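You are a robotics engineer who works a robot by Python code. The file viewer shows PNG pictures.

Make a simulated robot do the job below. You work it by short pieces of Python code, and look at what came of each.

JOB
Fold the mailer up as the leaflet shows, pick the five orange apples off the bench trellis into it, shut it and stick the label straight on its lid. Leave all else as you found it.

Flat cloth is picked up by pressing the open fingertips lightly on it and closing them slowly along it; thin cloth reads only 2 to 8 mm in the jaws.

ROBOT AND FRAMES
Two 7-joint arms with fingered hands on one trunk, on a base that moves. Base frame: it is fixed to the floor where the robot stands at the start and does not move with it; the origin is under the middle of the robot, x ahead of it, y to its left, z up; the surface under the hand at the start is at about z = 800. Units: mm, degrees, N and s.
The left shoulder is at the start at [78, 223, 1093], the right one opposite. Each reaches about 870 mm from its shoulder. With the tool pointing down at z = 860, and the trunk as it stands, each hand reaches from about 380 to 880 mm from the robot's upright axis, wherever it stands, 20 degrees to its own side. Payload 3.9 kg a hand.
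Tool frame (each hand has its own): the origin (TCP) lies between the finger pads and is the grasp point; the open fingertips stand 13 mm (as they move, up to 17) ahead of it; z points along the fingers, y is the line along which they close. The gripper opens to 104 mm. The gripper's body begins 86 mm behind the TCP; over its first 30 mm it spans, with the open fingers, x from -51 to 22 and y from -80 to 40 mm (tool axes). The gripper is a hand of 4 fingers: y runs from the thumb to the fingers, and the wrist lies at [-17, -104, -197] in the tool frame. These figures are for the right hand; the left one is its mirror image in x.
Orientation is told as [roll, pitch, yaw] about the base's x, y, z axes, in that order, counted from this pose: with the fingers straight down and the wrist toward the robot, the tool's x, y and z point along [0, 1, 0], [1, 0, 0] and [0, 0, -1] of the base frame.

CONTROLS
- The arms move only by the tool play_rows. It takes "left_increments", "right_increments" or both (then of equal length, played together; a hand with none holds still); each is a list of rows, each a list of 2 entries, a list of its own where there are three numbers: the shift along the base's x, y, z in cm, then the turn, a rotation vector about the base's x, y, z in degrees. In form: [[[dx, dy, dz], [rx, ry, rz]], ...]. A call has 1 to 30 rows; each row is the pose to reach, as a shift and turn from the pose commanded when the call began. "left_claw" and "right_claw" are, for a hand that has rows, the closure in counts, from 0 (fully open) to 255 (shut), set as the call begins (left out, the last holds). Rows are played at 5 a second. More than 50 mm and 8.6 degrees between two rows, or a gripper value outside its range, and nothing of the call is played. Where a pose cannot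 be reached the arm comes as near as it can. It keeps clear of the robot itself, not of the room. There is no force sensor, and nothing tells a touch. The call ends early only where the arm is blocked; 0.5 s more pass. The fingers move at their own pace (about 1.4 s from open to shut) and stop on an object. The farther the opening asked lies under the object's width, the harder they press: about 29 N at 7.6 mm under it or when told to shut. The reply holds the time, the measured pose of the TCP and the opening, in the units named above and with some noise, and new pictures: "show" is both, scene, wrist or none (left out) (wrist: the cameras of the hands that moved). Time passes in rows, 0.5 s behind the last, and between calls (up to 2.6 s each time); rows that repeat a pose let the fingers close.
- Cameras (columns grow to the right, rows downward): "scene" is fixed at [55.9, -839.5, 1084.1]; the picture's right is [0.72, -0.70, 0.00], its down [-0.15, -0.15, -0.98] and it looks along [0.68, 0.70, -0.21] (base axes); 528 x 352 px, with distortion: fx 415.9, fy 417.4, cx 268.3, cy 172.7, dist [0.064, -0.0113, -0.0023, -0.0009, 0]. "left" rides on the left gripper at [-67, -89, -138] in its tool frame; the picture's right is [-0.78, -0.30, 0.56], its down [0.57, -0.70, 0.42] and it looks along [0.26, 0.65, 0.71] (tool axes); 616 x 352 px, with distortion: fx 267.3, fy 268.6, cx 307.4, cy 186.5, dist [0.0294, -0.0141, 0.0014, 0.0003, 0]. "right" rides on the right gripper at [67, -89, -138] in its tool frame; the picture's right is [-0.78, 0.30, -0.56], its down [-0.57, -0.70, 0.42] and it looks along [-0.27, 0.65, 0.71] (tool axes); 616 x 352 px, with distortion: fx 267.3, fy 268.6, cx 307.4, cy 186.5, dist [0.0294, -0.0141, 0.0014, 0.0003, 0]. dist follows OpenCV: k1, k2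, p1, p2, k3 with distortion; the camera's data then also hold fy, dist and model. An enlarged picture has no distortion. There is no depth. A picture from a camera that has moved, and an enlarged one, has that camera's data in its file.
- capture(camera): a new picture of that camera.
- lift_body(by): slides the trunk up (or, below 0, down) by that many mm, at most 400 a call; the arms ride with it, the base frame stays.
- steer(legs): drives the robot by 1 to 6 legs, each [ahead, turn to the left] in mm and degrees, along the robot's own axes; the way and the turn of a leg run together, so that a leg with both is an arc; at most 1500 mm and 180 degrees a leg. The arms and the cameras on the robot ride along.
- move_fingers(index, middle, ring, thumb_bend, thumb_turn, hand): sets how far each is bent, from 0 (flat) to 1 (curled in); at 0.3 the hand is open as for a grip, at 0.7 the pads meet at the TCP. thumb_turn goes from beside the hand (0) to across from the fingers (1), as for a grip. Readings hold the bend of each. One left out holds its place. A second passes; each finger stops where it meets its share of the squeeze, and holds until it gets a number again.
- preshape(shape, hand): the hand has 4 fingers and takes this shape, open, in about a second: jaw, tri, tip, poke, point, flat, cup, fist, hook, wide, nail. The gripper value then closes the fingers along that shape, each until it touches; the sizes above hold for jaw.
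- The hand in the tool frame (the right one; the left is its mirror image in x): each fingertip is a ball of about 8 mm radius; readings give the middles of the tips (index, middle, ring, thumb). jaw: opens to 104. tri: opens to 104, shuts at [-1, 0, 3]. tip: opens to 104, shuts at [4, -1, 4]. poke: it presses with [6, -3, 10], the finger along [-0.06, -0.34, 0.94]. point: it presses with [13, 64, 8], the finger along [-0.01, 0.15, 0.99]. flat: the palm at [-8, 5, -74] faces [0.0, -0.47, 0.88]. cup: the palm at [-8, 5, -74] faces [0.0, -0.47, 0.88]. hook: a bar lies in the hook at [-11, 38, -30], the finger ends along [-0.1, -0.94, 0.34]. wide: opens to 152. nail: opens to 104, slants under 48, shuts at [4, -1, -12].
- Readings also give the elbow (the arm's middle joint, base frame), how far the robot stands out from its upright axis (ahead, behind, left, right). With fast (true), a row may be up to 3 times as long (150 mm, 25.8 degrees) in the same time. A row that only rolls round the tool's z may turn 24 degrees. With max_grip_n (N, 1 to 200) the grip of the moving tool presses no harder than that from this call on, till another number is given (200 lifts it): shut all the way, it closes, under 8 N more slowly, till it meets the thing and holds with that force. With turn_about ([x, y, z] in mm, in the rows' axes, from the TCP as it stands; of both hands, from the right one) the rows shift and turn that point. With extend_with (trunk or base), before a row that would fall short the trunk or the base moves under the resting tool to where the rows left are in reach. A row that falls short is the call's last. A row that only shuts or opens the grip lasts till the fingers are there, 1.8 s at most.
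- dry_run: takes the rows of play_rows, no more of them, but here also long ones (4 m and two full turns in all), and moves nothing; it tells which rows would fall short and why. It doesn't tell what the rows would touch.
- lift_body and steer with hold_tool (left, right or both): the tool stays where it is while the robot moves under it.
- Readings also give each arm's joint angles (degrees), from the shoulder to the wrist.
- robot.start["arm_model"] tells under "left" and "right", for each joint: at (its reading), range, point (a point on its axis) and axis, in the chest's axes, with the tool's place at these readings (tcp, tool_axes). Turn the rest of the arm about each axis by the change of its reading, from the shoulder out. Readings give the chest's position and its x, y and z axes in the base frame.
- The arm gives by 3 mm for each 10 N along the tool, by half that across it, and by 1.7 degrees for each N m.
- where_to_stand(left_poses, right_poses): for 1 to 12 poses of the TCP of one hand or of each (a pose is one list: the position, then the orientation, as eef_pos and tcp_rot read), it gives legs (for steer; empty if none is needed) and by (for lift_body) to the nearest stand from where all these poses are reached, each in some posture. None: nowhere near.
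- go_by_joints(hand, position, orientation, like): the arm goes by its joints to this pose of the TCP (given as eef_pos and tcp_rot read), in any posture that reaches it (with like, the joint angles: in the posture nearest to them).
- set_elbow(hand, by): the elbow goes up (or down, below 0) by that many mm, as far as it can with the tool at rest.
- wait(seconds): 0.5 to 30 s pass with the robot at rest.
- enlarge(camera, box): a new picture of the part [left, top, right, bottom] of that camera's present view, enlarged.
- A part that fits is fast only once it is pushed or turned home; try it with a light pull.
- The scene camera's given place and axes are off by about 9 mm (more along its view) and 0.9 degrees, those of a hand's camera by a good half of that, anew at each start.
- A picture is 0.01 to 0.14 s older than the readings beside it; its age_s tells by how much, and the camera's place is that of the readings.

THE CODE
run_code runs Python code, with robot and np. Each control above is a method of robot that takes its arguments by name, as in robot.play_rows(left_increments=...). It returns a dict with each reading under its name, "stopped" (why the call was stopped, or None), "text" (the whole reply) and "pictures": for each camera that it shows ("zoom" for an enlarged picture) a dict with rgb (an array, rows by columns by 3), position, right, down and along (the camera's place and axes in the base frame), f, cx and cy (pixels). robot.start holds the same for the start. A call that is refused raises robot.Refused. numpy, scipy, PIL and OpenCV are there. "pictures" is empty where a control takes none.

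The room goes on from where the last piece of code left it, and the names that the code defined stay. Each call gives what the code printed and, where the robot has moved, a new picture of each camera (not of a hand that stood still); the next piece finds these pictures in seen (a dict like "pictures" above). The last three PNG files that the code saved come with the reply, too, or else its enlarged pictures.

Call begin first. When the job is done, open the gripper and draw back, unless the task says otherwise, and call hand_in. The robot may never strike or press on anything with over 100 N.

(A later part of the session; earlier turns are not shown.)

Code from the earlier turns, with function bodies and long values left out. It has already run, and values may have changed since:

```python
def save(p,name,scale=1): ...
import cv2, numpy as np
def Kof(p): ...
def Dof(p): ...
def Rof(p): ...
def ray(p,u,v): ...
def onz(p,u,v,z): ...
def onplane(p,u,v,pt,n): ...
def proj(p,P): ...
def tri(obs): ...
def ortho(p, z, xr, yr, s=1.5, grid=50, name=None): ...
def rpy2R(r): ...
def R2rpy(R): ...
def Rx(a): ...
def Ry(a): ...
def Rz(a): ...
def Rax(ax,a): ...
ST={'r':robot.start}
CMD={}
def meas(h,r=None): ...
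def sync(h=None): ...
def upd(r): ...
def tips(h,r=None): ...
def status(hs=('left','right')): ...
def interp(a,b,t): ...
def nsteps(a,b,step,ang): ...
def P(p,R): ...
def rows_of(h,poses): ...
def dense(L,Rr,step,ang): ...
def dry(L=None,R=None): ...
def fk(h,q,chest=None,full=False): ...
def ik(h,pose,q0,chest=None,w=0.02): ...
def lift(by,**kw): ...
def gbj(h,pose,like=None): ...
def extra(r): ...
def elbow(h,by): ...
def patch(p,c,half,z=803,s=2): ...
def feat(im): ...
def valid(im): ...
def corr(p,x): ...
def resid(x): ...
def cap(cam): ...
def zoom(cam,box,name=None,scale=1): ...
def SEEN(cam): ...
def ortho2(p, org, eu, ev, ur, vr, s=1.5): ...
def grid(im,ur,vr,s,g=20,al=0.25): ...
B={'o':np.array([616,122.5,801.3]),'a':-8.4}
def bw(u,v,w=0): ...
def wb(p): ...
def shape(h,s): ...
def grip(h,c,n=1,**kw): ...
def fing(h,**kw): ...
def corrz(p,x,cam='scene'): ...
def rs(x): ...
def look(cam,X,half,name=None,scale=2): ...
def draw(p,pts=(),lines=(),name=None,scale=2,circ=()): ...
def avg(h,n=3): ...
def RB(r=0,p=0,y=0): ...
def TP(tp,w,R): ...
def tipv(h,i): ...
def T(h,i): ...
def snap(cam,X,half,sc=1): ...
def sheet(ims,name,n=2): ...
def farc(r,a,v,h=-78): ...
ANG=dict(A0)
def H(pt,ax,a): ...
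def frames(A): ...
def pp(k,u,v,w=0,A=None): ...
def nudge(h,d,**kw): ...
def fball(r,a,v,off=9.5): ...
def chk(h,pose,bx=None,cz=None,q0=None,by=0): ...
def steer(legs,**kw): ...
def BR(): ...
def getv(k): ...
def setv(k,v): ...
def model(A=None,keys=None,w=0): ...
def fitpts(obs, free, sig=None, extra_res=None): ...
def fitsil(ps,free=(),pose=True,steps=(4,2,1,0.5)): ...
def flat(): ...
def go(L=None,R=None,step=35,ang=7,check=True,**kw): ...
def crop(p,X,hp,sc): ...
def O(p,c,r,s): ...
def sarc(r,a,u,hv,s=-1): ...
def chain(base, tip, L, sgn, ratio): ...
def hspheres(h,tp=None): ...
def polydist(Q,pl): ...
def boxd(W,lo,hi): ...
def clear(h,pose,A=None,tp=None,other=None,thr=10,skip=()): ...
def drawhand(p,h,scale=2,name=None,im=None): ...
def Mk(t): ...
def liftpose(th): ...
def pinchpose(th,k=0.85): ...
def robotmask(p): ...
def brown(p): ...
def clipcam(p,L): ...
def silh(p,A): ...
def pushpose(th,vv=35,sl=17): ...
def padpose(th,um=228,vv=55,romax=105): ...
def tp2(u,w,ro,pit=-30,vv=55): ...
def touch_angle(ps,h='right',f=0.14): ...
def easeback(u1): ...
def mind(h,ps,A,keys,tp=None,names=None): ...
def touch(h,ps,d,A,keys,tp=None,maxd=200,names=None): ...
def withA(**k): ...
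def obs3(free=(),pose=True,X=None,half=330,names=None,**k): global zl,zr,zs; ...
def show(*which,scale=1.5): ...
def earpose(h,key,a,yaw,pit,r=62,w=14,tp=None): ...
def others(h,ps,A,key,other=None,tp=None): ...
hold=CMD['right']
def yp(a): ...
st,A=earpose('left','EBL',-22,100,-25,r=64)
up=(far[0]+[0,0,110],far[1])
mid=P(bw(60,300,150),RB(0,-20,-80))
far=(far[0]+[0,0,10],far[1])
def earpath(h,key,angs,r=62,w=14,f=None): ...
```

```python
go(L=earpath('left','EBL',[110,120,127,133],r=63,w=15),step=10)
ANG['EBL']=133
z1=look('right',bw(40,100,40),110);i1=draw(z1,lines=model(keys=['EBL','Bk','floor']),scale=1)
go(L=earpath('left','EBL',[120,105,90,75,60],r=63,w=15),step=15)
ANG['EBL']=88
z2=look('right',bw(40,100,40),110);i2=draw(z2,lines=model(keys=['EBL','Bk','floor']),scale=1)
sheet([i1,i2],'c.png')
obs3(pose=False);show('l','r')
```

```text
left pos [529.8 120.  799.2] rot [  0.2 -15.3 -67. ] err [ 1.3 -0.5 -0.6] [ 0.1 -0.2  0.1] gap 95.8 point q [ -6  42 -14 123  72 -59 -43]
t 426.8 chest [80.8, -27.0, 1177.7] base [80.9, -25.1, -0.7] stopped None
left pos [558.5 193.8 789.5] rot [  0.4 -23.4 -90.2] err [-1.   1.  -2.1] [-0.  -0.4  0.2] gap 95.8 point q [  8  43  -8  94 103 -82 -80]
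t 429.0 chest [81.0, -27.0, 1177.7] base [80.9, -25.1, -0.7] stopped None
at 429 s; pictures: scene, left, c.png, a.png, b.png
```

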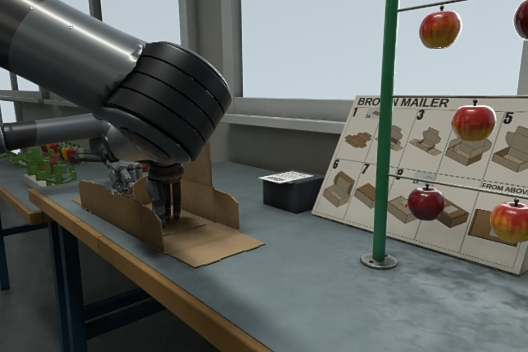

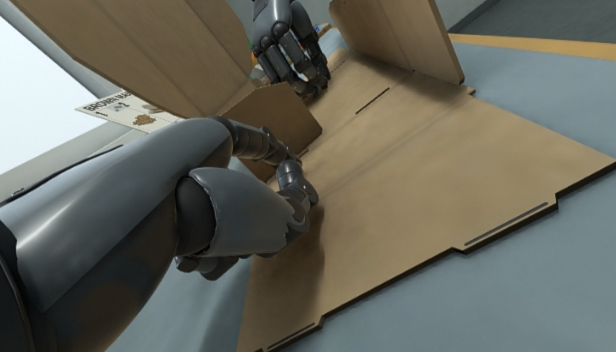

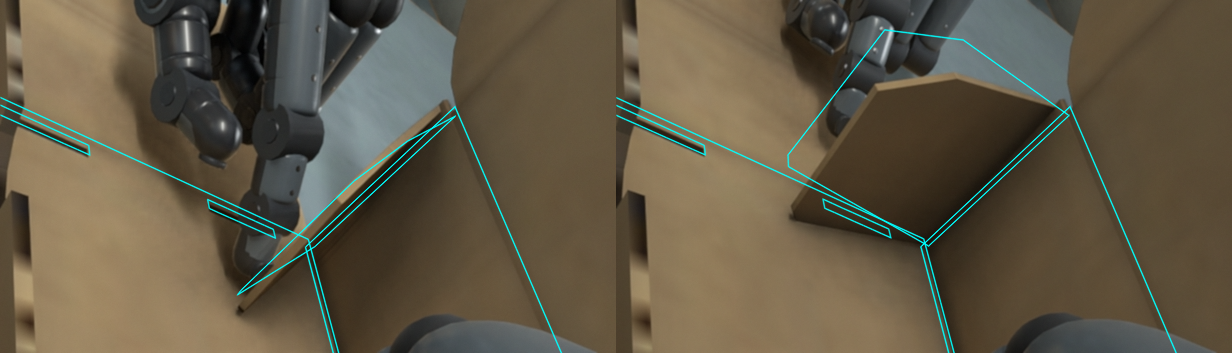

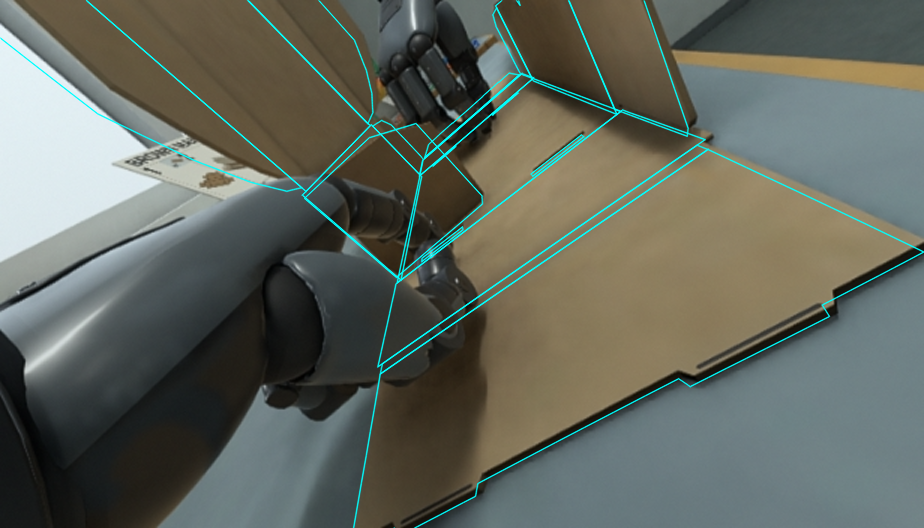

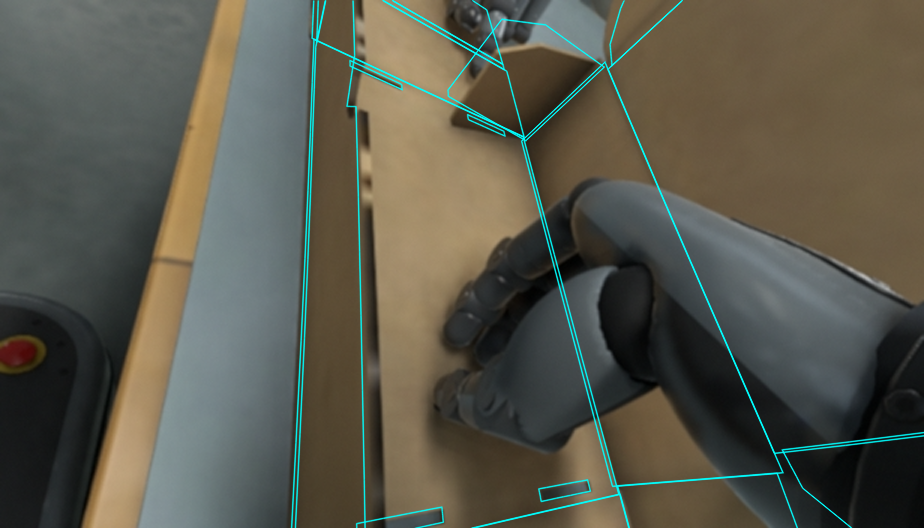

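```python
obs3(['Bk','EBL','F','Lid','DR','DL'],pose=True)
print(B,ANG)
z2=look('right',bw(40,100,40),110);z3=look('left',bw(40,110,40),130)
sheet([draw(z2,lines=model(keys=['EBL','Bk','floor']),scale=1),draw(z3,lines=model(keys=['EBL','Bk','floor']),scale=1),draw(z2,scale=1),draw(z3,scale=1)],'c.png')
show('s','l')
```

```text
{'x': 507.5, 'y': -27.5, 'a': -1.8, 'Bk': 92.8, 'EBL': 100.0, 'F': 84.3, 'Lid': 0.0, 'DR': 34.8, 'DL': -3.0}
{'o': array([507.5, -27.5, 801.5]), 'a': -1.8, 'p': 0.0, 'r': 0.0} {'F': 84.29090049118889, 'Bk': 92.75, 'Lid': 0.0, 'Tk': 1.5, 'DL': -3.0, 'DR': 34.75, 'EFL': 0, 'EFR': 0, 'EBL': 100.0, 'EBR': 0, 'SL': 0, 'SR': 0, 'TL': 0, 'TR': 0, 'IL': 0, 'IR': 0}
at 429 s; pictures: c.png, a.png, b.png
```

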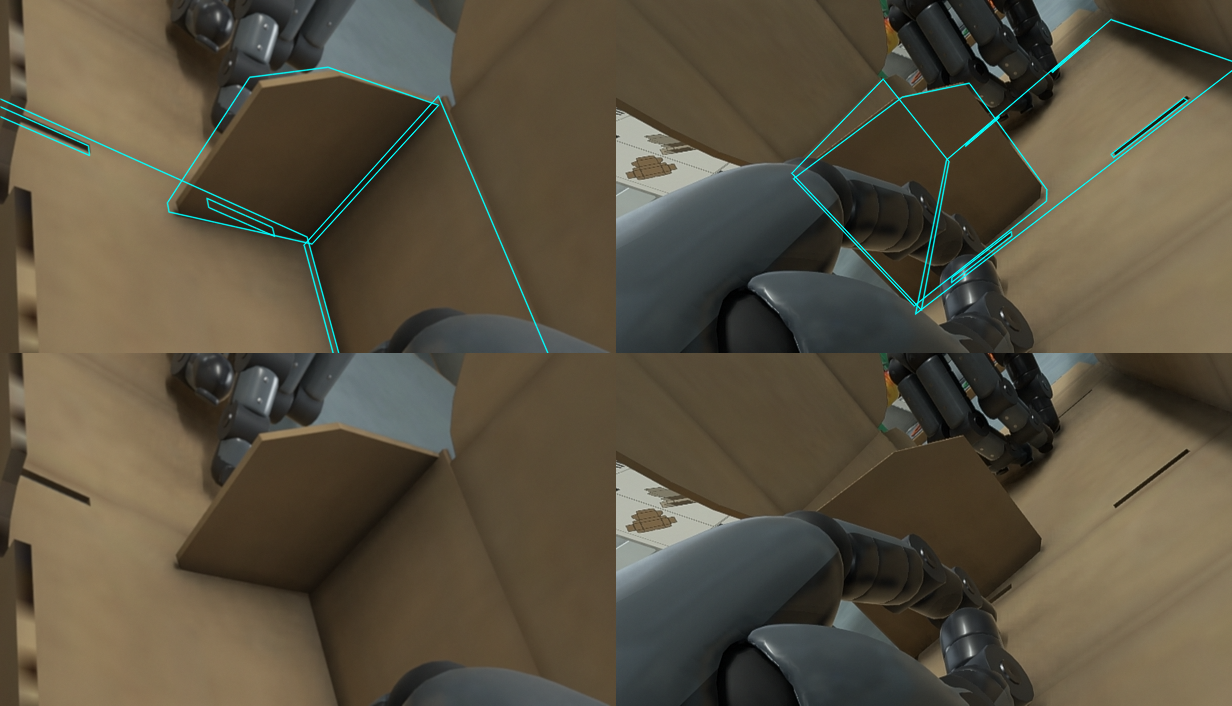

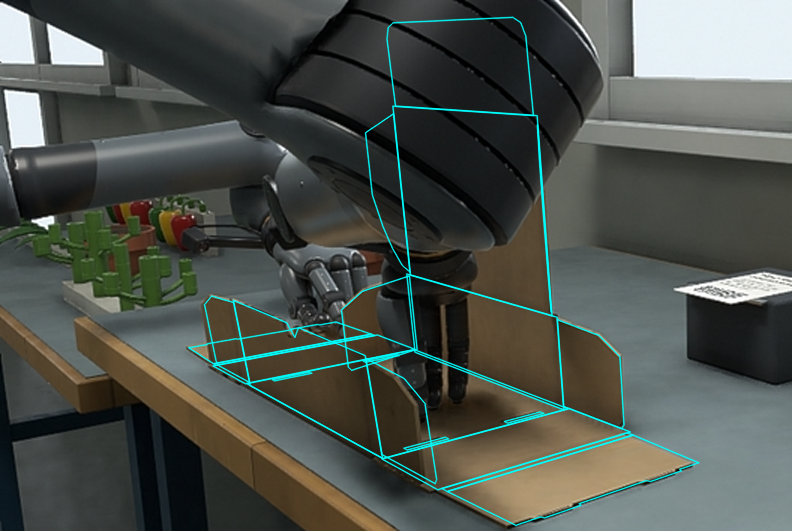

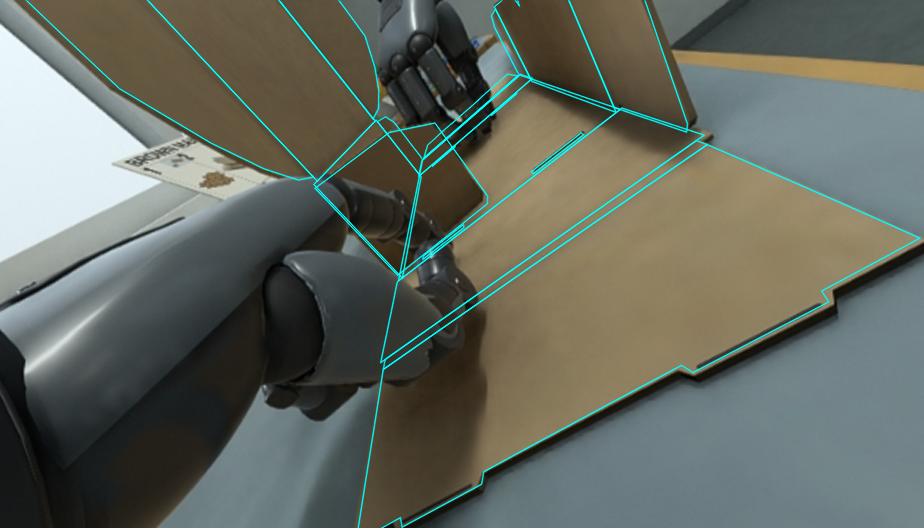

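```python
def earin(h,key,a,yaw,pit,r=62,w=14,tp=None,roll=0,gap=8.5):
    tp=np.array(ST['r'][h+'_fingertips']) if tp is None else tp
    s=1 if h=='left' else -1;A=withA(**{key:a});sg=1 if key[1]=='B' else -1
    X=pp(key,sg*(81+w),s*(122+r),gap,A);X[2]=w
    return TP(tp[0],bw(*X),RB(roll,pit,-s*yaw)),A
res=[]
for w in (16,30,45):
  for yaw in range(-20,101,20):
    for pit in (-15,0,15,30):
        m=99;n=''
        for a in (108,95,78):
            ps,A=earin('left','EBL',a,yaw,pit,r=64,w=w)
            c=others('left',ps,A,'EBL',other=CMD['right'])
            if c:
                k=min(c,key=c.get)
                if c[k]<m:m=c[k];n=k
        res.append((m,w,yaw,pit,n))
res.sort(reverse=True)
for r_ in res[:25]: print(r_)
```

```text
(4, 45, 60, 15, 'EBL:index')
(2, 45, 40, 30, 'DL:palm')
(2, 45, 40, 15, 'EBL:index')
(2, 30, 60, 15, 'EBL:thumbtip')
(2, 30, 40, 30, 'EBL:thumbtip')
(1, 30, 40, 15, 'EBL:thumbtip')
(0, 45, 80, 0, 'DL:palm')
(0, 45, 60, 0, 'EBL:index')
(0, 45, 20, 30, 'EBL:index')
(0, 30, 20, 30, 'EBL:index')
(-1, 45, 40, 0, 'EBL:index')
(-1, 45, 20, 15, 'EBL:index')
(-1, 30, 20, 15, 'EBL:index')
(-1, 16, 20, 15, 'EBL:thumbtip')
(-2, 45, 20, 0, 'EBL:index')
(-2, 30, 40, 0, 'EBL:index')
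(-2, 30, 20, 0, 'EBL:index')
(-3, 45, 40, -15, 'EBL:index')
(-3, 45, 20, -15, 'EBL:index')
(-3, 45, 0, 0, 'EBL:index')
(-3, 45, -20, 0, 'EBL:index')
(-3, 30, 80, 0, 'EBL:index')
(-3, 30, 60, 0, 'EBL:index')
(-3, 30, 0, 0, 'EBL:index')
(-3, 30, -20, 0, 'EBL:index')
at 429 s; pictures: none, as the robot has not moved
```

```python
print(ST['r']['left_fingertips'])
res=[]
for w in (20,35,48):
  for yaw in range(0,81,20):
    for pit in (0,15,30):
      for roll in (-20,0,20):
        m=99;n=''
        for a in (106,78):
            ps,A=earin('left','EBL',a,yaw,pit,r=72,w=w,roll=roll)
            c=others('left',ps,A,'EBL',other=CMD['right'])
            c={k:(v+6 if k=='EBL:index' else v) for k,v in c.items()}
            if c:
                k=min(c,key=c.get)
                if c[k]<m:m=c[k];n=k
        res.append((m,w,yaw,pit,roll,n))
res.sort(reverse=True)
for r_ in res[:20]: print(r_)
```

```text
[[-13.0, 62.3, -0.2], [10.7, -7.4, -56.0], [30.2, -10.3, -62.0], [-19.4, 30.0, -26.4]]
(18, 48, 80, 30, 20, 'EBL:index')
(18, 48, 60, 30, 20, 'EBL:index')
(16, 48, 60, 15, 20, 'EBL:index')
(16, 48, 40, 30, 20, 'EBL:index')
(15, 48, 80, 15, 20, 'EBL:index')
(15, 48, 40, 15, 20, 'EBL:index')
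(14, 48, 40, 0, 20, 'EBL:index')
(13, 48, 60, 0, 20, 'EBL:index')
(13, 48, 20, 30, 20, 'EBL:index')
(13, 48, 20, 15, 20, 'EBL:index')
(13, 35, 40, 15, 20, 'EBL:thumbtip')
(13, 35, 20, 30, 20, 'EBL:index')
(12, 35, 40, 30, 20, 'EBL:thumbtip')
(12, 35, 20, 15, 20, 'EBL:index')
(11, 48, 80, 0, 20, 'EBL:index')
(11, 48, 60, 15, 0, 'EBL:index')
(10, 48, 40, 30, 0, 'DL:palm')
(10, 48, 20, 0, 20, 'EFL:thumb')
(10, 48, 0, 15, 20, 'EBL:index')
(10, 35, 60, 30, 20, 'EBL:thumbtip')
at 429 s; pictures: none, as the robot has not moved
```

```python
def pathclear(h,way,A=None,other=None,n=6,start=None,ign=(),tp=None):
    cur=start or CMD[h]
    for w_ in way:
        m={}
        for f in np.linspace(0,1,n):
            for k,v in clear(h,interp(cur,w_,f),A,thr=12,other=other,tp=tp).items():
                if not any(k.startswith(i) for i in ign): m[k]=min(m.get(k,99),v)
        print('  ->',wb(w_[0]).round(),m);cur=w_
tp0=np.array(ST['r']['left_fingertips'][0])
Rr=RB(20,15,-55)
way=[TP(tp0,bw(0,180,35),RB(0,-15,-80)),TP(tp0,bw(-15,150,44),Rr),TP(tp0,bw(-18,110,44),Rr),earin('left','EBL',108,55,15,r=95,w=44,roll=20)[0],earin('left','EBL',108,55,15,r=69,w=44,roll=20)[0]]
pathclear('left',way,other=CMD['right'])
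sw=[earin('left','EBL',a,55,15,r=69,w=44,roll=20)[0] for a in (100,92,84,77)]
print([wb(s[0]+s[1]@tp0).round() for s in way+sw])
go(L=way+sw,step=15)
ANG['EBL']=77
z1=look('right',bw(40,100,40),110);i1=draw(z1,lines=model(keys=['EBL','Bk','floor']),scale=1)
go(L=[sw[1],way[4]],step=15)
ANG['EBL']=85
z2=look('right',bw(40,100,40),110);i2=draw(z2,lines=model(keys=['EBL','Bk','floor']),scale=1)
sheet([i1,i2],'c.png')
```

```text
-> [  2. 241.  19.] {'SL:indextip': 6, 'IL:middle': 12, 'IL:thumb': 11, 'table:indextip': 9}
  -> [-39. 205.  64.] {}
  -> [-42. 165.  64.] {'EBL:index': 11, 'EBL:indextip': 11}
  -> [-32. 139.  64.] {'EBL:indextip': 10}
  -> [ -7. 147.  64.] {'EBL:indextip': 10}
[array([  0., 180.,  35.]), array([-15., 150.,  44.]), array([-18., 110.,  44.]), array([-8., 83., 44.]), array([16., 91., 44.]), array([ 13., 100.,  44.]), array([ 10., 110.,  44.]), array([  9., 119.,  44.]), array([  9., 128.,  44.])]
left pos [497.2 157.  865.2] rot [ 20.3  15.1 -57.1] err [-1.7  0.9 -0.5] [ 0.2 -0.2 -0.4] gap 95.8 point q [ -8  14 -22 139   9 -99 -38]
t 434.0 chest [80.8, -27.2, 1177.7] base [80.9, -25.1, -0.7] stopped None
left pos [503.7 120.1 868.9] rot [ 20.3  15.2 -57.1] err [-1.   0.8  3.2] [ 0.3 -0.1 -0.4] gap 95.8 point q [  -3   13  -28  137    6 -100  -33]
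t 435.3 chest [80.3, -26.1, 1176.6] base [80.9, -25.1, -0.7] stopped None
at 435 s; pictures: scene, left, c.png
```

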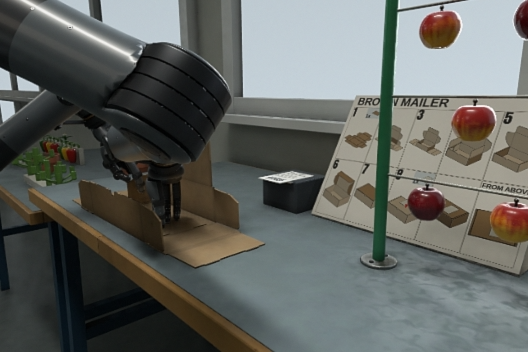

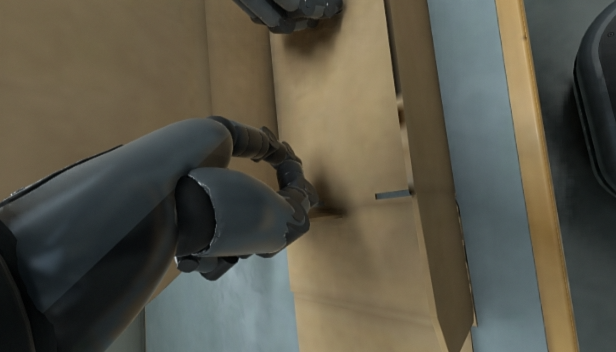

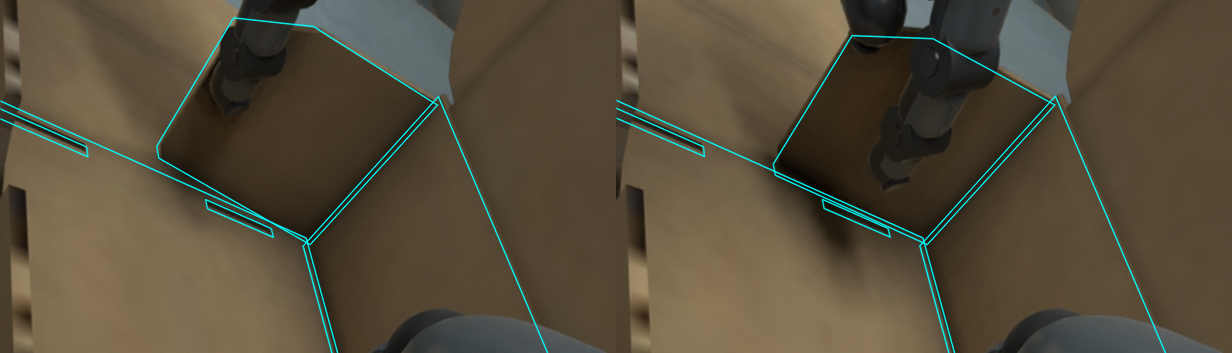

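```python
ANG['EBL']=84;ANG['Bk']=91.5
def srch(h,key,a,yaws,pits,rolls=(0,),r=62,w=15,top=6):
    out=[]
    for yaw in yaws:
        for pit in pits:
            ps,A=earpose(h,key,a,yaw,pit,r=r,w=w)
            c=others(h,ps,A,key,other=CMD['right' if h=='left' else 'left'])
            c={k:(v+6 if k==key+':index' else v) for k,v in c.items()}
            k=min(c,key=c.get) if c else ''
            out.append((c.get(k,99),yaw,pit,k))
    out.sort(reverse=True);return out[:top]
for a in (-15,10,40,70,90,110,130):
    print(a,srch('left','EFL',a,range(40,121,10),(-25,-15,-5),top=9))
for a,yaw,pit in [(-15,70,-20),(-15,90,-20),(90,90,-20),(130,100,-20)]:
    ps=earpose('left','EFL',a,yaw,pit)[0]
    print(a,ps[0].round(),chk('left',ps),'|',chk('left',ps,30,1218,by=-25))
```

```text
-15 [(6, 40, -25, 'EFL:index'), (5, 50, -25, 'EFL:index'), (4, 60, -25, 'EFL:index'), (4, 40, -15, 'EFL:index'), (3, 60, -15, 'EFL:index'), (3, 50, -15, 'EFL:index'), (2, 70, -25, 'EFL:index'), (2, 50, -5, 'EFL:index'), (1, 70, -15, 'EFL:index')]
10 [(8, 40, -25, 'EFL:index'), (7, 50, -25, 'EFL:index'), (6, 60, -25, 'EFL:index'), (5, 70, -25, 'EFL:index'), (5, 40, -15, 'EFL:index'), (4, 80, -25, 'EFL:index'), (4, 70, -15, 'EFL:index'), (4, 60, -15, 'EFL:index'), (4, 50, -15, 'EFL:index')]
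40 [(10, 40, -25, 'EFL:index'), (9, 70, -25, 'EFL:index'), (9, 60, -25, 'EFL:index'), (9, 50, -25, 'EFL:index'), (8, 80, -25, 'EFL:index'), (7, 90, -25, 'EFL:index'), (6, 100, -25, 'EFL:index'), (6, 60, -15, 'EFL:index'), (6, 50, -15, 'EFL:index')]
70 [(10, 90, -25, 'EFL:index'), (10, 80, -25, 'EFL:index'), (10, 70, -25, 'EFL:index'), (10, 60, -25, 'EFL:index'), (10, 50, -25, 'EFL:index'), (10, 40, -25, 'EFL:index'), (9, 110, -25, 'EFL:index'), (9, 100, -25, 'EFL:index'), (8, 120, -25, 'EFL:index')]
90 [(10, 120, -25, 'EBL:index'), (10, 110, -25, 'SL:middle'), (10, 100, -25, 'SL:middle'), (10, 90, -25, 'SL:middle'), (10, 80, -25, 'SL:middle'), (10, 70, -25, 'SL:middle'), (10, 60, -25, 'EFL:index'), (10, 50, -25, 'EFL:index'), (9, 40, -25, 'EFL:index')]
110 [(10, 90, -25, 'SL:middle'), (10, 80, -25, 'SL:middle'), (10, 70, -25, 'EFL:index'), (9, 100, -25, 'EBL:index'), (9, 60, -25, 'EFL:index'), (8, 100, -15, 'EFL:index'), (8, 90, -15, 'EFL:index'), (8, 80, -15, 'EFL:index'), (8, 50, -25, 'EFL:index')]
130 [(9, 80, -25, 'EBL:middle'), (9, 70, -25, 'EFL:index'), (8, 80, -15, 'EBL:middle'), (8, 60, -25, 'EFL:index'), (7, 70, -15, 'EFL:index'), (7, 60, -15, 'EFL:index'), (6, 60, -5, 'EFL:index'), (5, 80, -5, 'EBL:middle'), (5, 70, -5, 'EFL:index')]
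-15 [399. 215. 794.] q [ -23.   -0.   23.  131.   70. -106.  -75.] e 0 0 elbow [ 60. 203. 900.] wrist [364. 377. 943.] | q [-16.   3.  19. 118.  67. -99. -78.] e 0 0 elbow [ 47. 223. 934.] wrist [364. 377. 943.]
-15 [420. 213. 794.] q [ -13.   11.   18.  120.   78. -114.  -79.] e 0 0 elbow [113. 260. 896.] wrist [442. 378. 943.] | q [  -4.   10.   17.  106.   71. -112.  -86.] e 0 0 elbow [112. 254. 933.] wrist [442. 378. 943.]
90 [506. 163. 794.] q [   2.    7.   13.  109.   69. -111.  -76.] e 0 0 elbow [191. 238. 892.] wrist [528. 328. 943.] | q [  10.   10.   11.   92.   67. -105.  -83.] e 0 0 elbow [185. 247. 943.] wrist [528. 328. 943.]
130 [506. 118. 794.] q [   5.    6.    7.  106.   68. -114.  -78.] e 0 0 elbow [211. 227. 893.] wrist [556. 276. 943.] | q [  14.    8.    6.   88.   66. -108.  -86.] e 0 0 elbow [207. 233. 948.] wrist [556. 276. 943.]
at 435 s; pictures: none, as the robot has not moved
```

```python
def ypf(a): return np.interp(a,[-25,20,90,130],[62,65,78,75]),-22
stF=earpose('left','EFL',-22,62,-22,r=64,w=15)[0]
farF=(stF[0]+BR()@np.array([0,45,8]),stF[1])
way2=[way[3],way[2],way[1],TP(tp0,bw(-15,200,60),RB(10,0,-60)),TP(tp0,bw(-30,260,50),RB(0,-15,-65)),TP(tp0,bw(-110,250,40),RB(0,-22,-65)),farF,stF]
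pathclear('left',way2,other=CMD['right'])
go(L=way2[:-1],step=25)
obs3(pose=False);show('l','r')
```

```text
-> [-32. 139.  64.] {}
  -> [-42. 165.  64.] {}
  -> [-39. 205.  64.] {'EBL:indextip': 10, 'EBL:index': 9}
  -> [-35. 260.  62.] {'EBL:index': 11}
  -> [-44. 320.  34.] {}
  -> [-123.  308.   16.] {}
  -> [-131.  280.   -1.] {}
  -> [-131.  235.   -9.] {'table:indextip': 9}
left pos [385.9 255.1 800.4] rot [  0.1 -22.3 -63.9] err [ 0.7 -1.  -0.6] [-0.2 -0.2 -0.1] gap 95.8 point q [-34  14  25 131  86 -90 -73]
t 439.5 chest [80.4, -26.1, 1176.5] base [80.9, -25.1, -0.7] stopped None
at 439 s; pictures: scene, left, a.png, b.png
```

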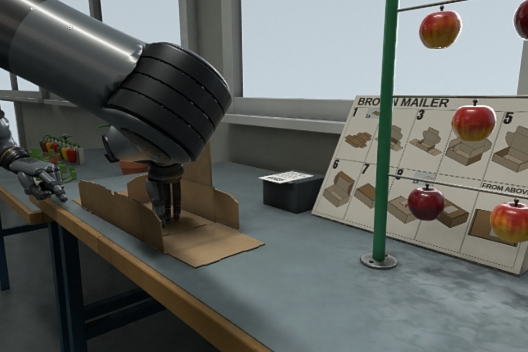

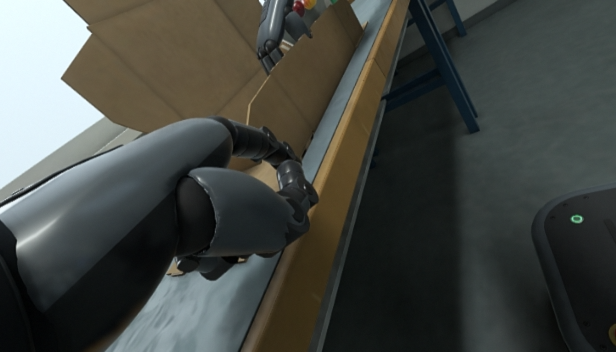

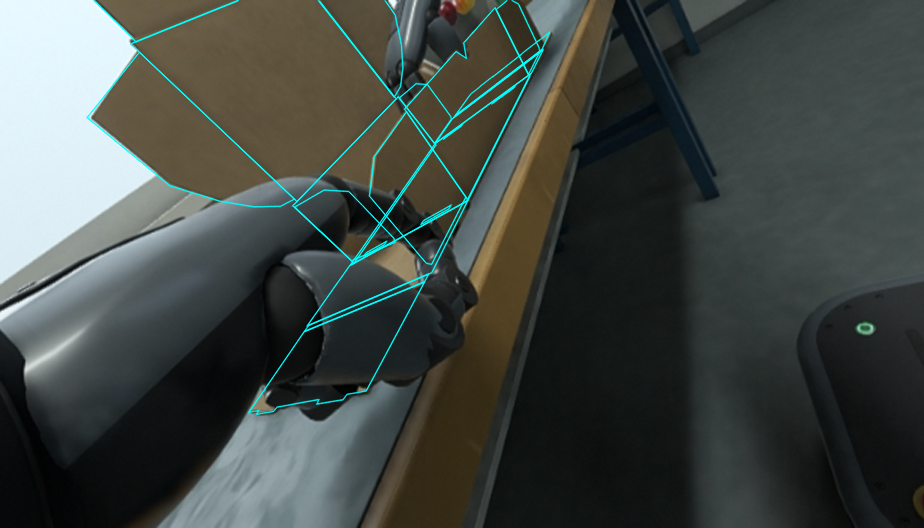

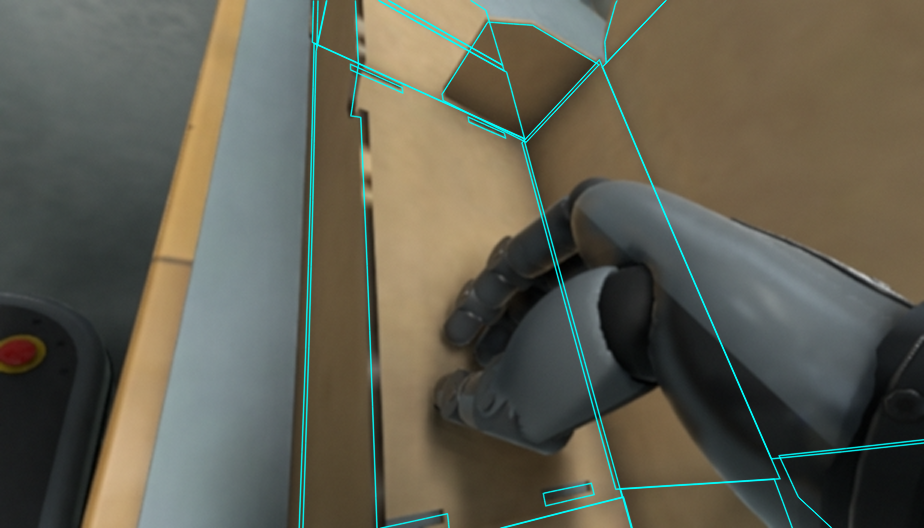

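```python
go(L=[stF]+earpath('left','EFL',[-10,0,15,30,45,60,75,90,100,110,117,122],r=63,w=15,f=ypf),step=15)
ANG['EFL']=122
z1=look('right',bw(-20,100,40),130);i1=draw(z1,lines=model(keys=['EFL','F','floor']),scale=1)
z1=look('left',bw(-20,100,40),130);i3=draw(z1,lines=model(keys=['EFL','F','floor']),scale=1)
go(L=earpath('left','EFL',[105,90,75,55],r=63,w=15,f=ypf),step=15)
ANG['EFL']=85
z2=look('right',bw(-20,100,40),130);i2=draw(z2,lines=model(keys=['EFL','F','floor']),scale=1)
z2=look('left',bw(-20,100,40),130);i4=draw(z2,lines=model(keys=['EFL','F','floor']),scale=1)
sheet([i1,i2,i3,i4],'c.png')
```

```text
left pos [486.4 128.4 791.3] rot [  0.2 -22.1 -77.6] err [-0.2 -1.  -1.7] [-0.1 -0.2 -0.1] gap 95.8 point q [-13  19   1 122  75 -84 -65]
t 444.4 chest [80.3, -26.1, 1176.8] base [80.9, -25.1, -0.7] stopped None
left pos [469.1 200.3 789.4] rot [  0.2 -22.  -73.4] err [-1.5 -0.4 -1.9] [ 0.1 -0.2 -0. ] gap 0.0 point q [-18  22  11 121  82 -86 -69]
t 446.5 chest [80.2, -26.2, 1176.8] base [80.9, -25.1, -0.7] stopped None
at 447 s; pictures: scene, left, c.png
```

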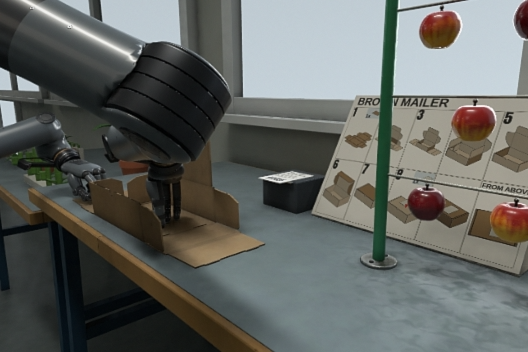

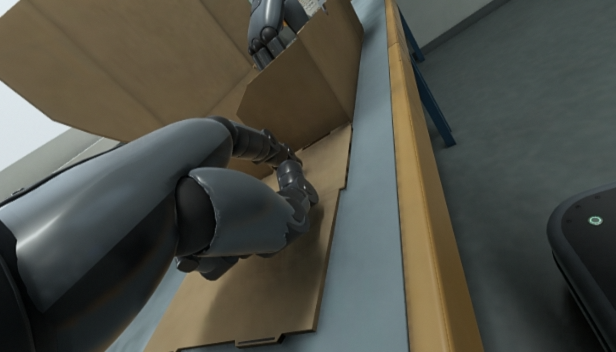

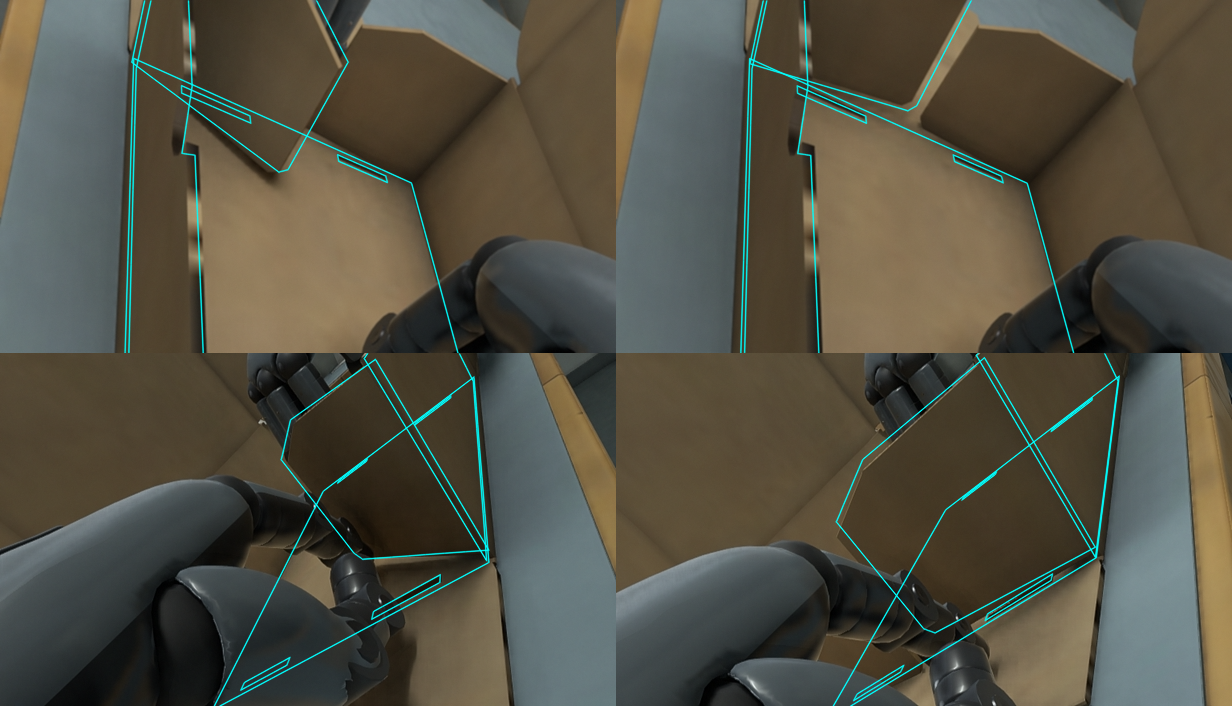

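```python
ANG['EFL']=83
ps=cap('scene')
print(onz(ps,378.5,260,803))
z=zoom('scene',[330,200,450,280],'a.png',2)
POST=onz(ps,378.5,260,803)[:2]
def armclear(h,pose,bx=None,by=None,cz=None,q0=None):
    c=np.array(ST['r']['chest position'],float);C=np.array(ST['r']['chest axes']).T
    if bx is not None:c[0]=bx
    if by is not None:c[1]=by
    if cz is not None:c[2]=cz
    s=ik(h,pose,q0 or ST['r'][h+'_joint angles'],(c,C));pts=fk(h,s[0],(c,C),True)[2]
    seg=np.linspace(pts[3],pts[5],12)
    return np.linalg.norm(seg[:,:2]-POST,axis=1).min()-60-11,s[1]
tpR=np.array([[13.0, 62.3, -0.2], [-10.7, -7.4, -56.0], [-30.2, -10.3, -62.0], [19.4, 30.0, -26.4]])
holdL=(P(bw(-15,55,11),RB(0,0,-60)),np.array([[-7,8,4],[11,8,4],[30,8,0],[0,-9,3.]]))
def earpose2(h,key,a,yaw,pit,roll=0,r=62,w=15,tp=None):
    tp=np.array(ST['r'][h+'_fingertips']) if tp is None else tp
    s=1 if h=='left' else -1;A=withA(**{key:a});sg=1 if key[1]=='B' else -1
    X=pp(key,sg*(81+w),s*(122+r),-3-8.5,A);X[2]=w
    return TP(tp[0],bw(*X),RB(roll,pit,-s*yaw)),A
for a in (-12,20,50,90,125):
    out=[]
    for yaw in range(50,101,10):
      for pit in (-30,-20,-10,0):
        for roll in (-20,0,20):
            ps_,A=earpose2('right','EBR',a,yaw,pit,roll,r=66,tp=tpR)
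            c=others('right',ps_,A,'EBR',other=holdL,tp=tpR)
            c={k:(v+10 if k=='EBR:index' else v) for k,v in c.items()}
            wr=ps_[0]+ps_[1]@np.array([-17,-104,-197]);c['post']=int((np.linalg.norm(wr[:2]-POST)-71)/3)
            k=min(c,key=c.get);out.append((c[k],yaw,pit,roll,k,c['post']*3))
    out.sort(reverse=True);print(a,out[:8])
```

```text
[ 647.1 -506.2  803. ]
-12 [(15, 100, 0, 20, 'EBR:thumbtip', 87), (13, 100, -10, 20, 'table:ring', 66), (13, 90, 0, 20, 'EBR:thumbtip', 60), (11, 90, -10, 20, 'post', 33), (11, 80, 0, 20, 'EBR:thumbtip', 39), (11, 50, -10, 20, 'EBR:thumbtip', 57), (9, 100, 0, 0, 'EBR:index', 60), (9, 100, -10, 0, 'EBR:index', 27)]
20 [(15, 90, 0, 20, 'EBR:index', 48), (14, 100, 0, 20, 'EBR:index', 72), (13, 100, -10, 20, 'table:ring', 48), (13, 70, 0, 20, 'post', 39), (13, 60, 0, 20, 'EBR:thumbtip', 57), (13, 60, -10, 20, 'table:ring', 51), (12, 80, 0, 20, 'post', 36), (11, 50, 0, 20, 'EBR:thumbtip', 84)]
50 [(16, 50, 0, 20, 'EBR:index', 117), (15, 60, 0, 20, 'EBR:index', 90), (14, 70, 0, 20, 'EBR:index', 69), (13, 100, -10, 20, 'EBR:index', 54), (13, 90, -10, 20, 'IR:ring', 39), (13, 90, -20, 0, 'EBR:index', 45), (13, 80, 0, 20, 'EBR:index', 60), (12, 90, 0, 20, 'EBR:index', 66)]
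90 [(13, 100, -20, 0, 'EBR:index', 72), (13, 90, -20, 0, 'EBR:index', 90), (13, 80, -20, 0, 'EBR:index', 117), (13, 70, -20, 0, 'EBR:index', 153), (13, 60, -20, 0, 'EBR:index', 189), (12, 100, -20, -20, 'SR:thumb', 108), (12, 90, -20, -20, 'SR:thumb', 144), (12, 80, -20, -20, 'EBR:index', 180)]
125 [(13, 70, -20, 0, 'EBR:index', 171), (13, 60, -20, 0, 'EBR:index', 207), (13, 50, -20, 0, 'EBR:index', 246), (12, 90, -20, -20, 'DR:palm', 162), (12, 80, -10, -20, 'EBR:index', 210), (12, 80, -20, 0, 'EBR:index', 138), (12, 80, -20, -20, 'SR:thumb', 198), (12, 70, -20, -20, 'SR:thumb', 237)]
at 447 s; pictures: a.png
```

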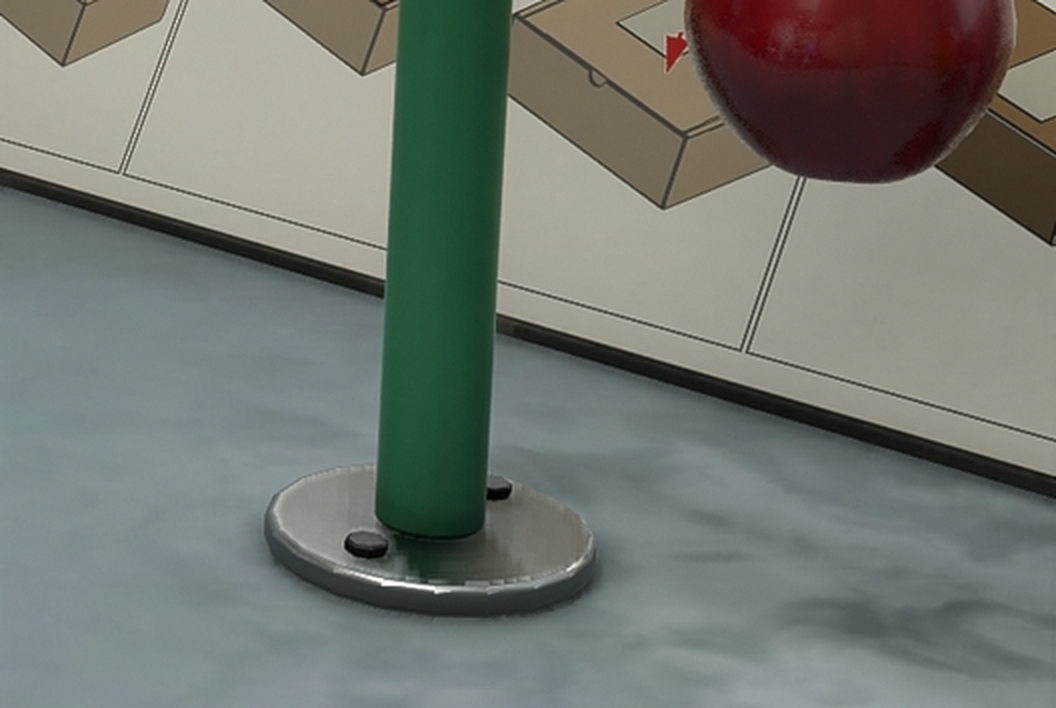

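```python
wl=[TP(tp0,bw(-40,215,45),RB(0,-22,-72)),P(bw(-40,270,130),RB(0,-10,-65))]
wr=[P(bw(-22,-65,60),RB(0,0,60)),P(bw(-25,-70,130),RB(0,0,60)),P(bw(-30,-230,150),RB(0,0,60))]
pathclear('left',wl);pathclear('right',wr)
go(R=wr,L=wl)
shape('left','jaw');grip('left',225,2)
shape('right','point')
wl=[P(bw(-25,60,125),RB(0,0,-60)),P(bw(-15,45,60),RB(0,0,-60))]
pathclear('left',wl+[P(bw(-15,45,11),RB(0,0,-60))],other=CMD['right'])
print(chk('left',wl[0]))
```

```text
-> [-45. 274.  21.] {'SL:indextip': 5, 'IL:middle': 12, 'IL:thumb': 11, 'table:indextip': 8}
  -> [-40. 270. 130.] {}
  -> [-22. -65.  60.] {'floor:index': 10, 'floor:indextip': -2, 'floor:middle': 10, 'floor:middletip': -1, 'floor:ringtip': 3, 'floor:thumbtip': 0, 'table:indextip': 1, 'table:middletip': 1, 'table:ringtip': 5, 'table:thumbtip': 2}
  -> [-25. -70. 130.] {}
  -> [ -30. -230.  150.] {'DR:ring': 8}
Traceback (most recent call last):
  File "code117", line 4, in <module>
    go(R=wr,L=wl)
    ~~^^^^^^^^^^^
  File "code42", line 10, in go
    raise RuntimeError('DRY: '+' | '.join(l[:330] for l in t.split('\n') if 'fall short' in l))
RuntimeError: DRY: right hand would fall short: row 9, 10, 11 (row 9: joint 4, 6 at its end (1 is at the shoulder); short by 22.0 mm and 0.0 degrees; another posture of the arm reaches the last pose; with extend_with the robot looks for a place from which the rows are in reach)
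at 447 s; pictures: scene
```

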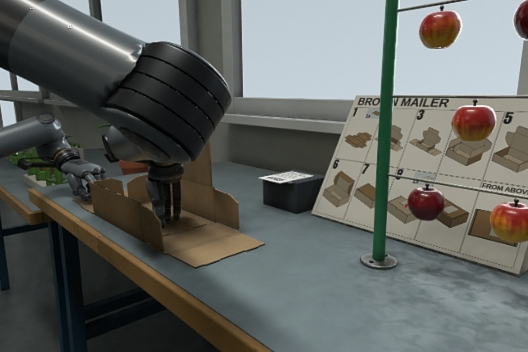

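```python
go(R=wr[0],L=wl0) if False else None
wl0=[TP(tp0,bw(-40,215,45),RB(0,-22,-72)),P(bw(-40,270,130),RB(0,-10,-65))]
go(R=wr[0],L=wl0)
steer([[-50,0]],hold_tool='both')
lift(40,hold_tool='both')
go(R=[P(bw(-25,-70,125),RB(0,-5,60)),P(bw(-40,-230,150),RB(0,-10,60))])
shape('left','jaw');grip('left',225,2)
shape('right','point')
wl=[P(bw(-25,60,125),RB(0,0,-60)),P(bw(-15,45,60),RB(0,0,-60))]
pathclear('left',wl+[P(bw(-15,45,11),RB(0,0,-60))],other=CMD['right'])
print(chk('left',wl[0]))
```

```text
left pos [477.7 243.6 928.7] rot [  0.1 -10.  -66.8] err [ 1.7 -0.  -2.8] [ 0.  -0.1  0. ] gap 0.0 point q [-11  34  22 136  84 -95 -41]
right pos [486.6 -91.7 861.7] rot [ 0.   0.2 58.3] err [3.1 0.1 0.2] [-0.2  0.1  0.1] gap 14.4 jaw q [ 36  69 -64 140  44 -49  25]
t 448.4 chest [81.4, -26.7, 1177.1] base [80.9, -25.1, -0.7] stopped None
{}
left pos [479.4 243.3 930.4] rot [  0.1 -10.  -66.8] err [0. 0. 0.] [0. 0. 0.] gap 0.0 point q [ -2  36  17 127  82 -94 -41]
right pos [486.6 -91.1 862.1] rot [ 0.   0.2 58.3] err [0. 0. 0.] [0. 0. 0.] gap 14.4 jaw q [ 41  66 -63 132  53 -48  19]
t 449.9 chest [30.9, -26.3, 1175.9] base [31.4, -26.9, -0.9] stopped None
left pos [480.5 242.6 929.5] rot [  0.1 -10.1 -66.8] err [0. 0. 0.] [0. 0. 0.] gap 0.0 point q [ -5  34  14 125  79 -91 -46]
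right pos [487.  -91.1 861.7] rot [ 0.   0.2 58.3] err [0. 0. 0.] [0. 0. 0.] gap 14.0 jaw q [ 38  62 -66 127  47 -46  18]
t 451.2 chest [32.1, -26.4, 1216.3] base [31.7, -26.9, -0.9] stopped None
right pos [ 458.  -255.7  949.7] rot [  0.1 -10.2  58. ] err [-2.3  0.4 -1.8] [ 0.2 -0.  -0.2] gap 14.0 jaw q [ 32 108 -51 139 118 -20 -37]
t 453.3 chest [31.8, -26.5, 1216.3] base [31.6, -26.9, -0.9] stopped None
left jaw [[-12.5, 57.4, 2.5], [10.9, 56.7, 3.9], [34.1, 49.8, 2.2], [-0.6, -55.9, 1.9]] [0.31, 0.33, 0.37, 0.36, 0.97] 94.1
left 225 [[-7.9, 13.7, 4.2], [10.3, 13.9, 3.9], [31.1, 15.3, 0.8], [0.0, -15.0, 2.5]] [0.66, 0.66, 0.65, 0.65, 1.0] 13.3 {}
right point [[12.4, 66.6, -2.0], [-11.6, -7.4, -54.5], [-30.9, -10.6, -57.9], [19.5, 31.6, -26.0]] [0.26, 0.99, 0.98, 0.94, 0.84] 0.2
  -> [-25.  60. 125.] {}
  -> [-15.  45.  60.] {}
  -> [-15.  45.  11.] {'floor:indextip': -2, 'floor:middletip': -1, 'floor:ringtip': 2, 'floor:thumbtip': 0, 'table:indextip': 1, 'table:middletip': 1, 'floor:index': 10, 'floor:middle': 10, 'table:ringtip': 4, 'table:thumbtip': 2}
q [ 10.  21. -24. 130.  40. -91. -15.] e 0 0 elbow [184. 282. 950.] wrist [ 450.  133. 1123.]
at 459 s; pictures: scene, right, left
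```

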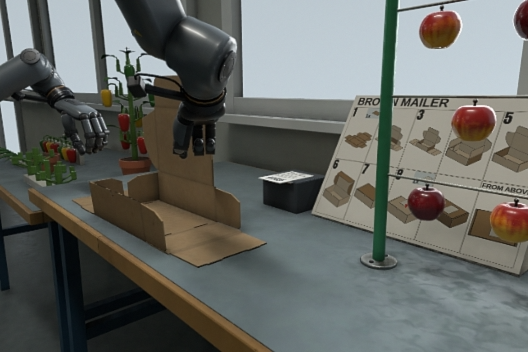

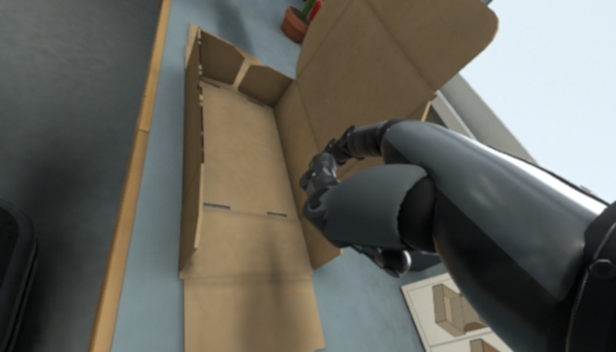

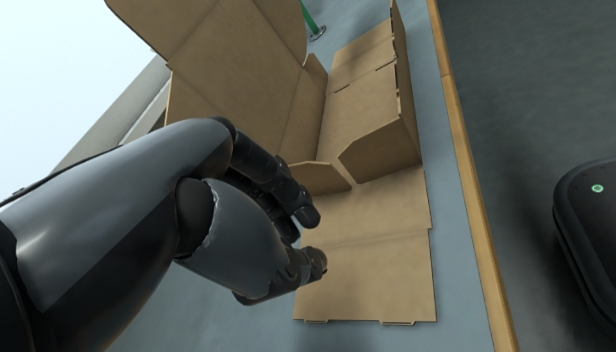

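```python
obs3(['Bk','F','Lid','DR','DL','EBL','EFL','SR','SL'],pose=True)
show('s','l','r')
```

```text
{'x': 509.0, 'y': -25.5, 'a': -1.2, 'Bk': 90.0, 'F': 83.5, 'Lid': 0.8, 'DR': 36.2, 'DL': 15.0, 'EBL': 81.8, 'EFL': 81.5, 'SR': 0.0, 'SL': 0.8}
at 459 s; pictures: a.png, b.png, c.png
```

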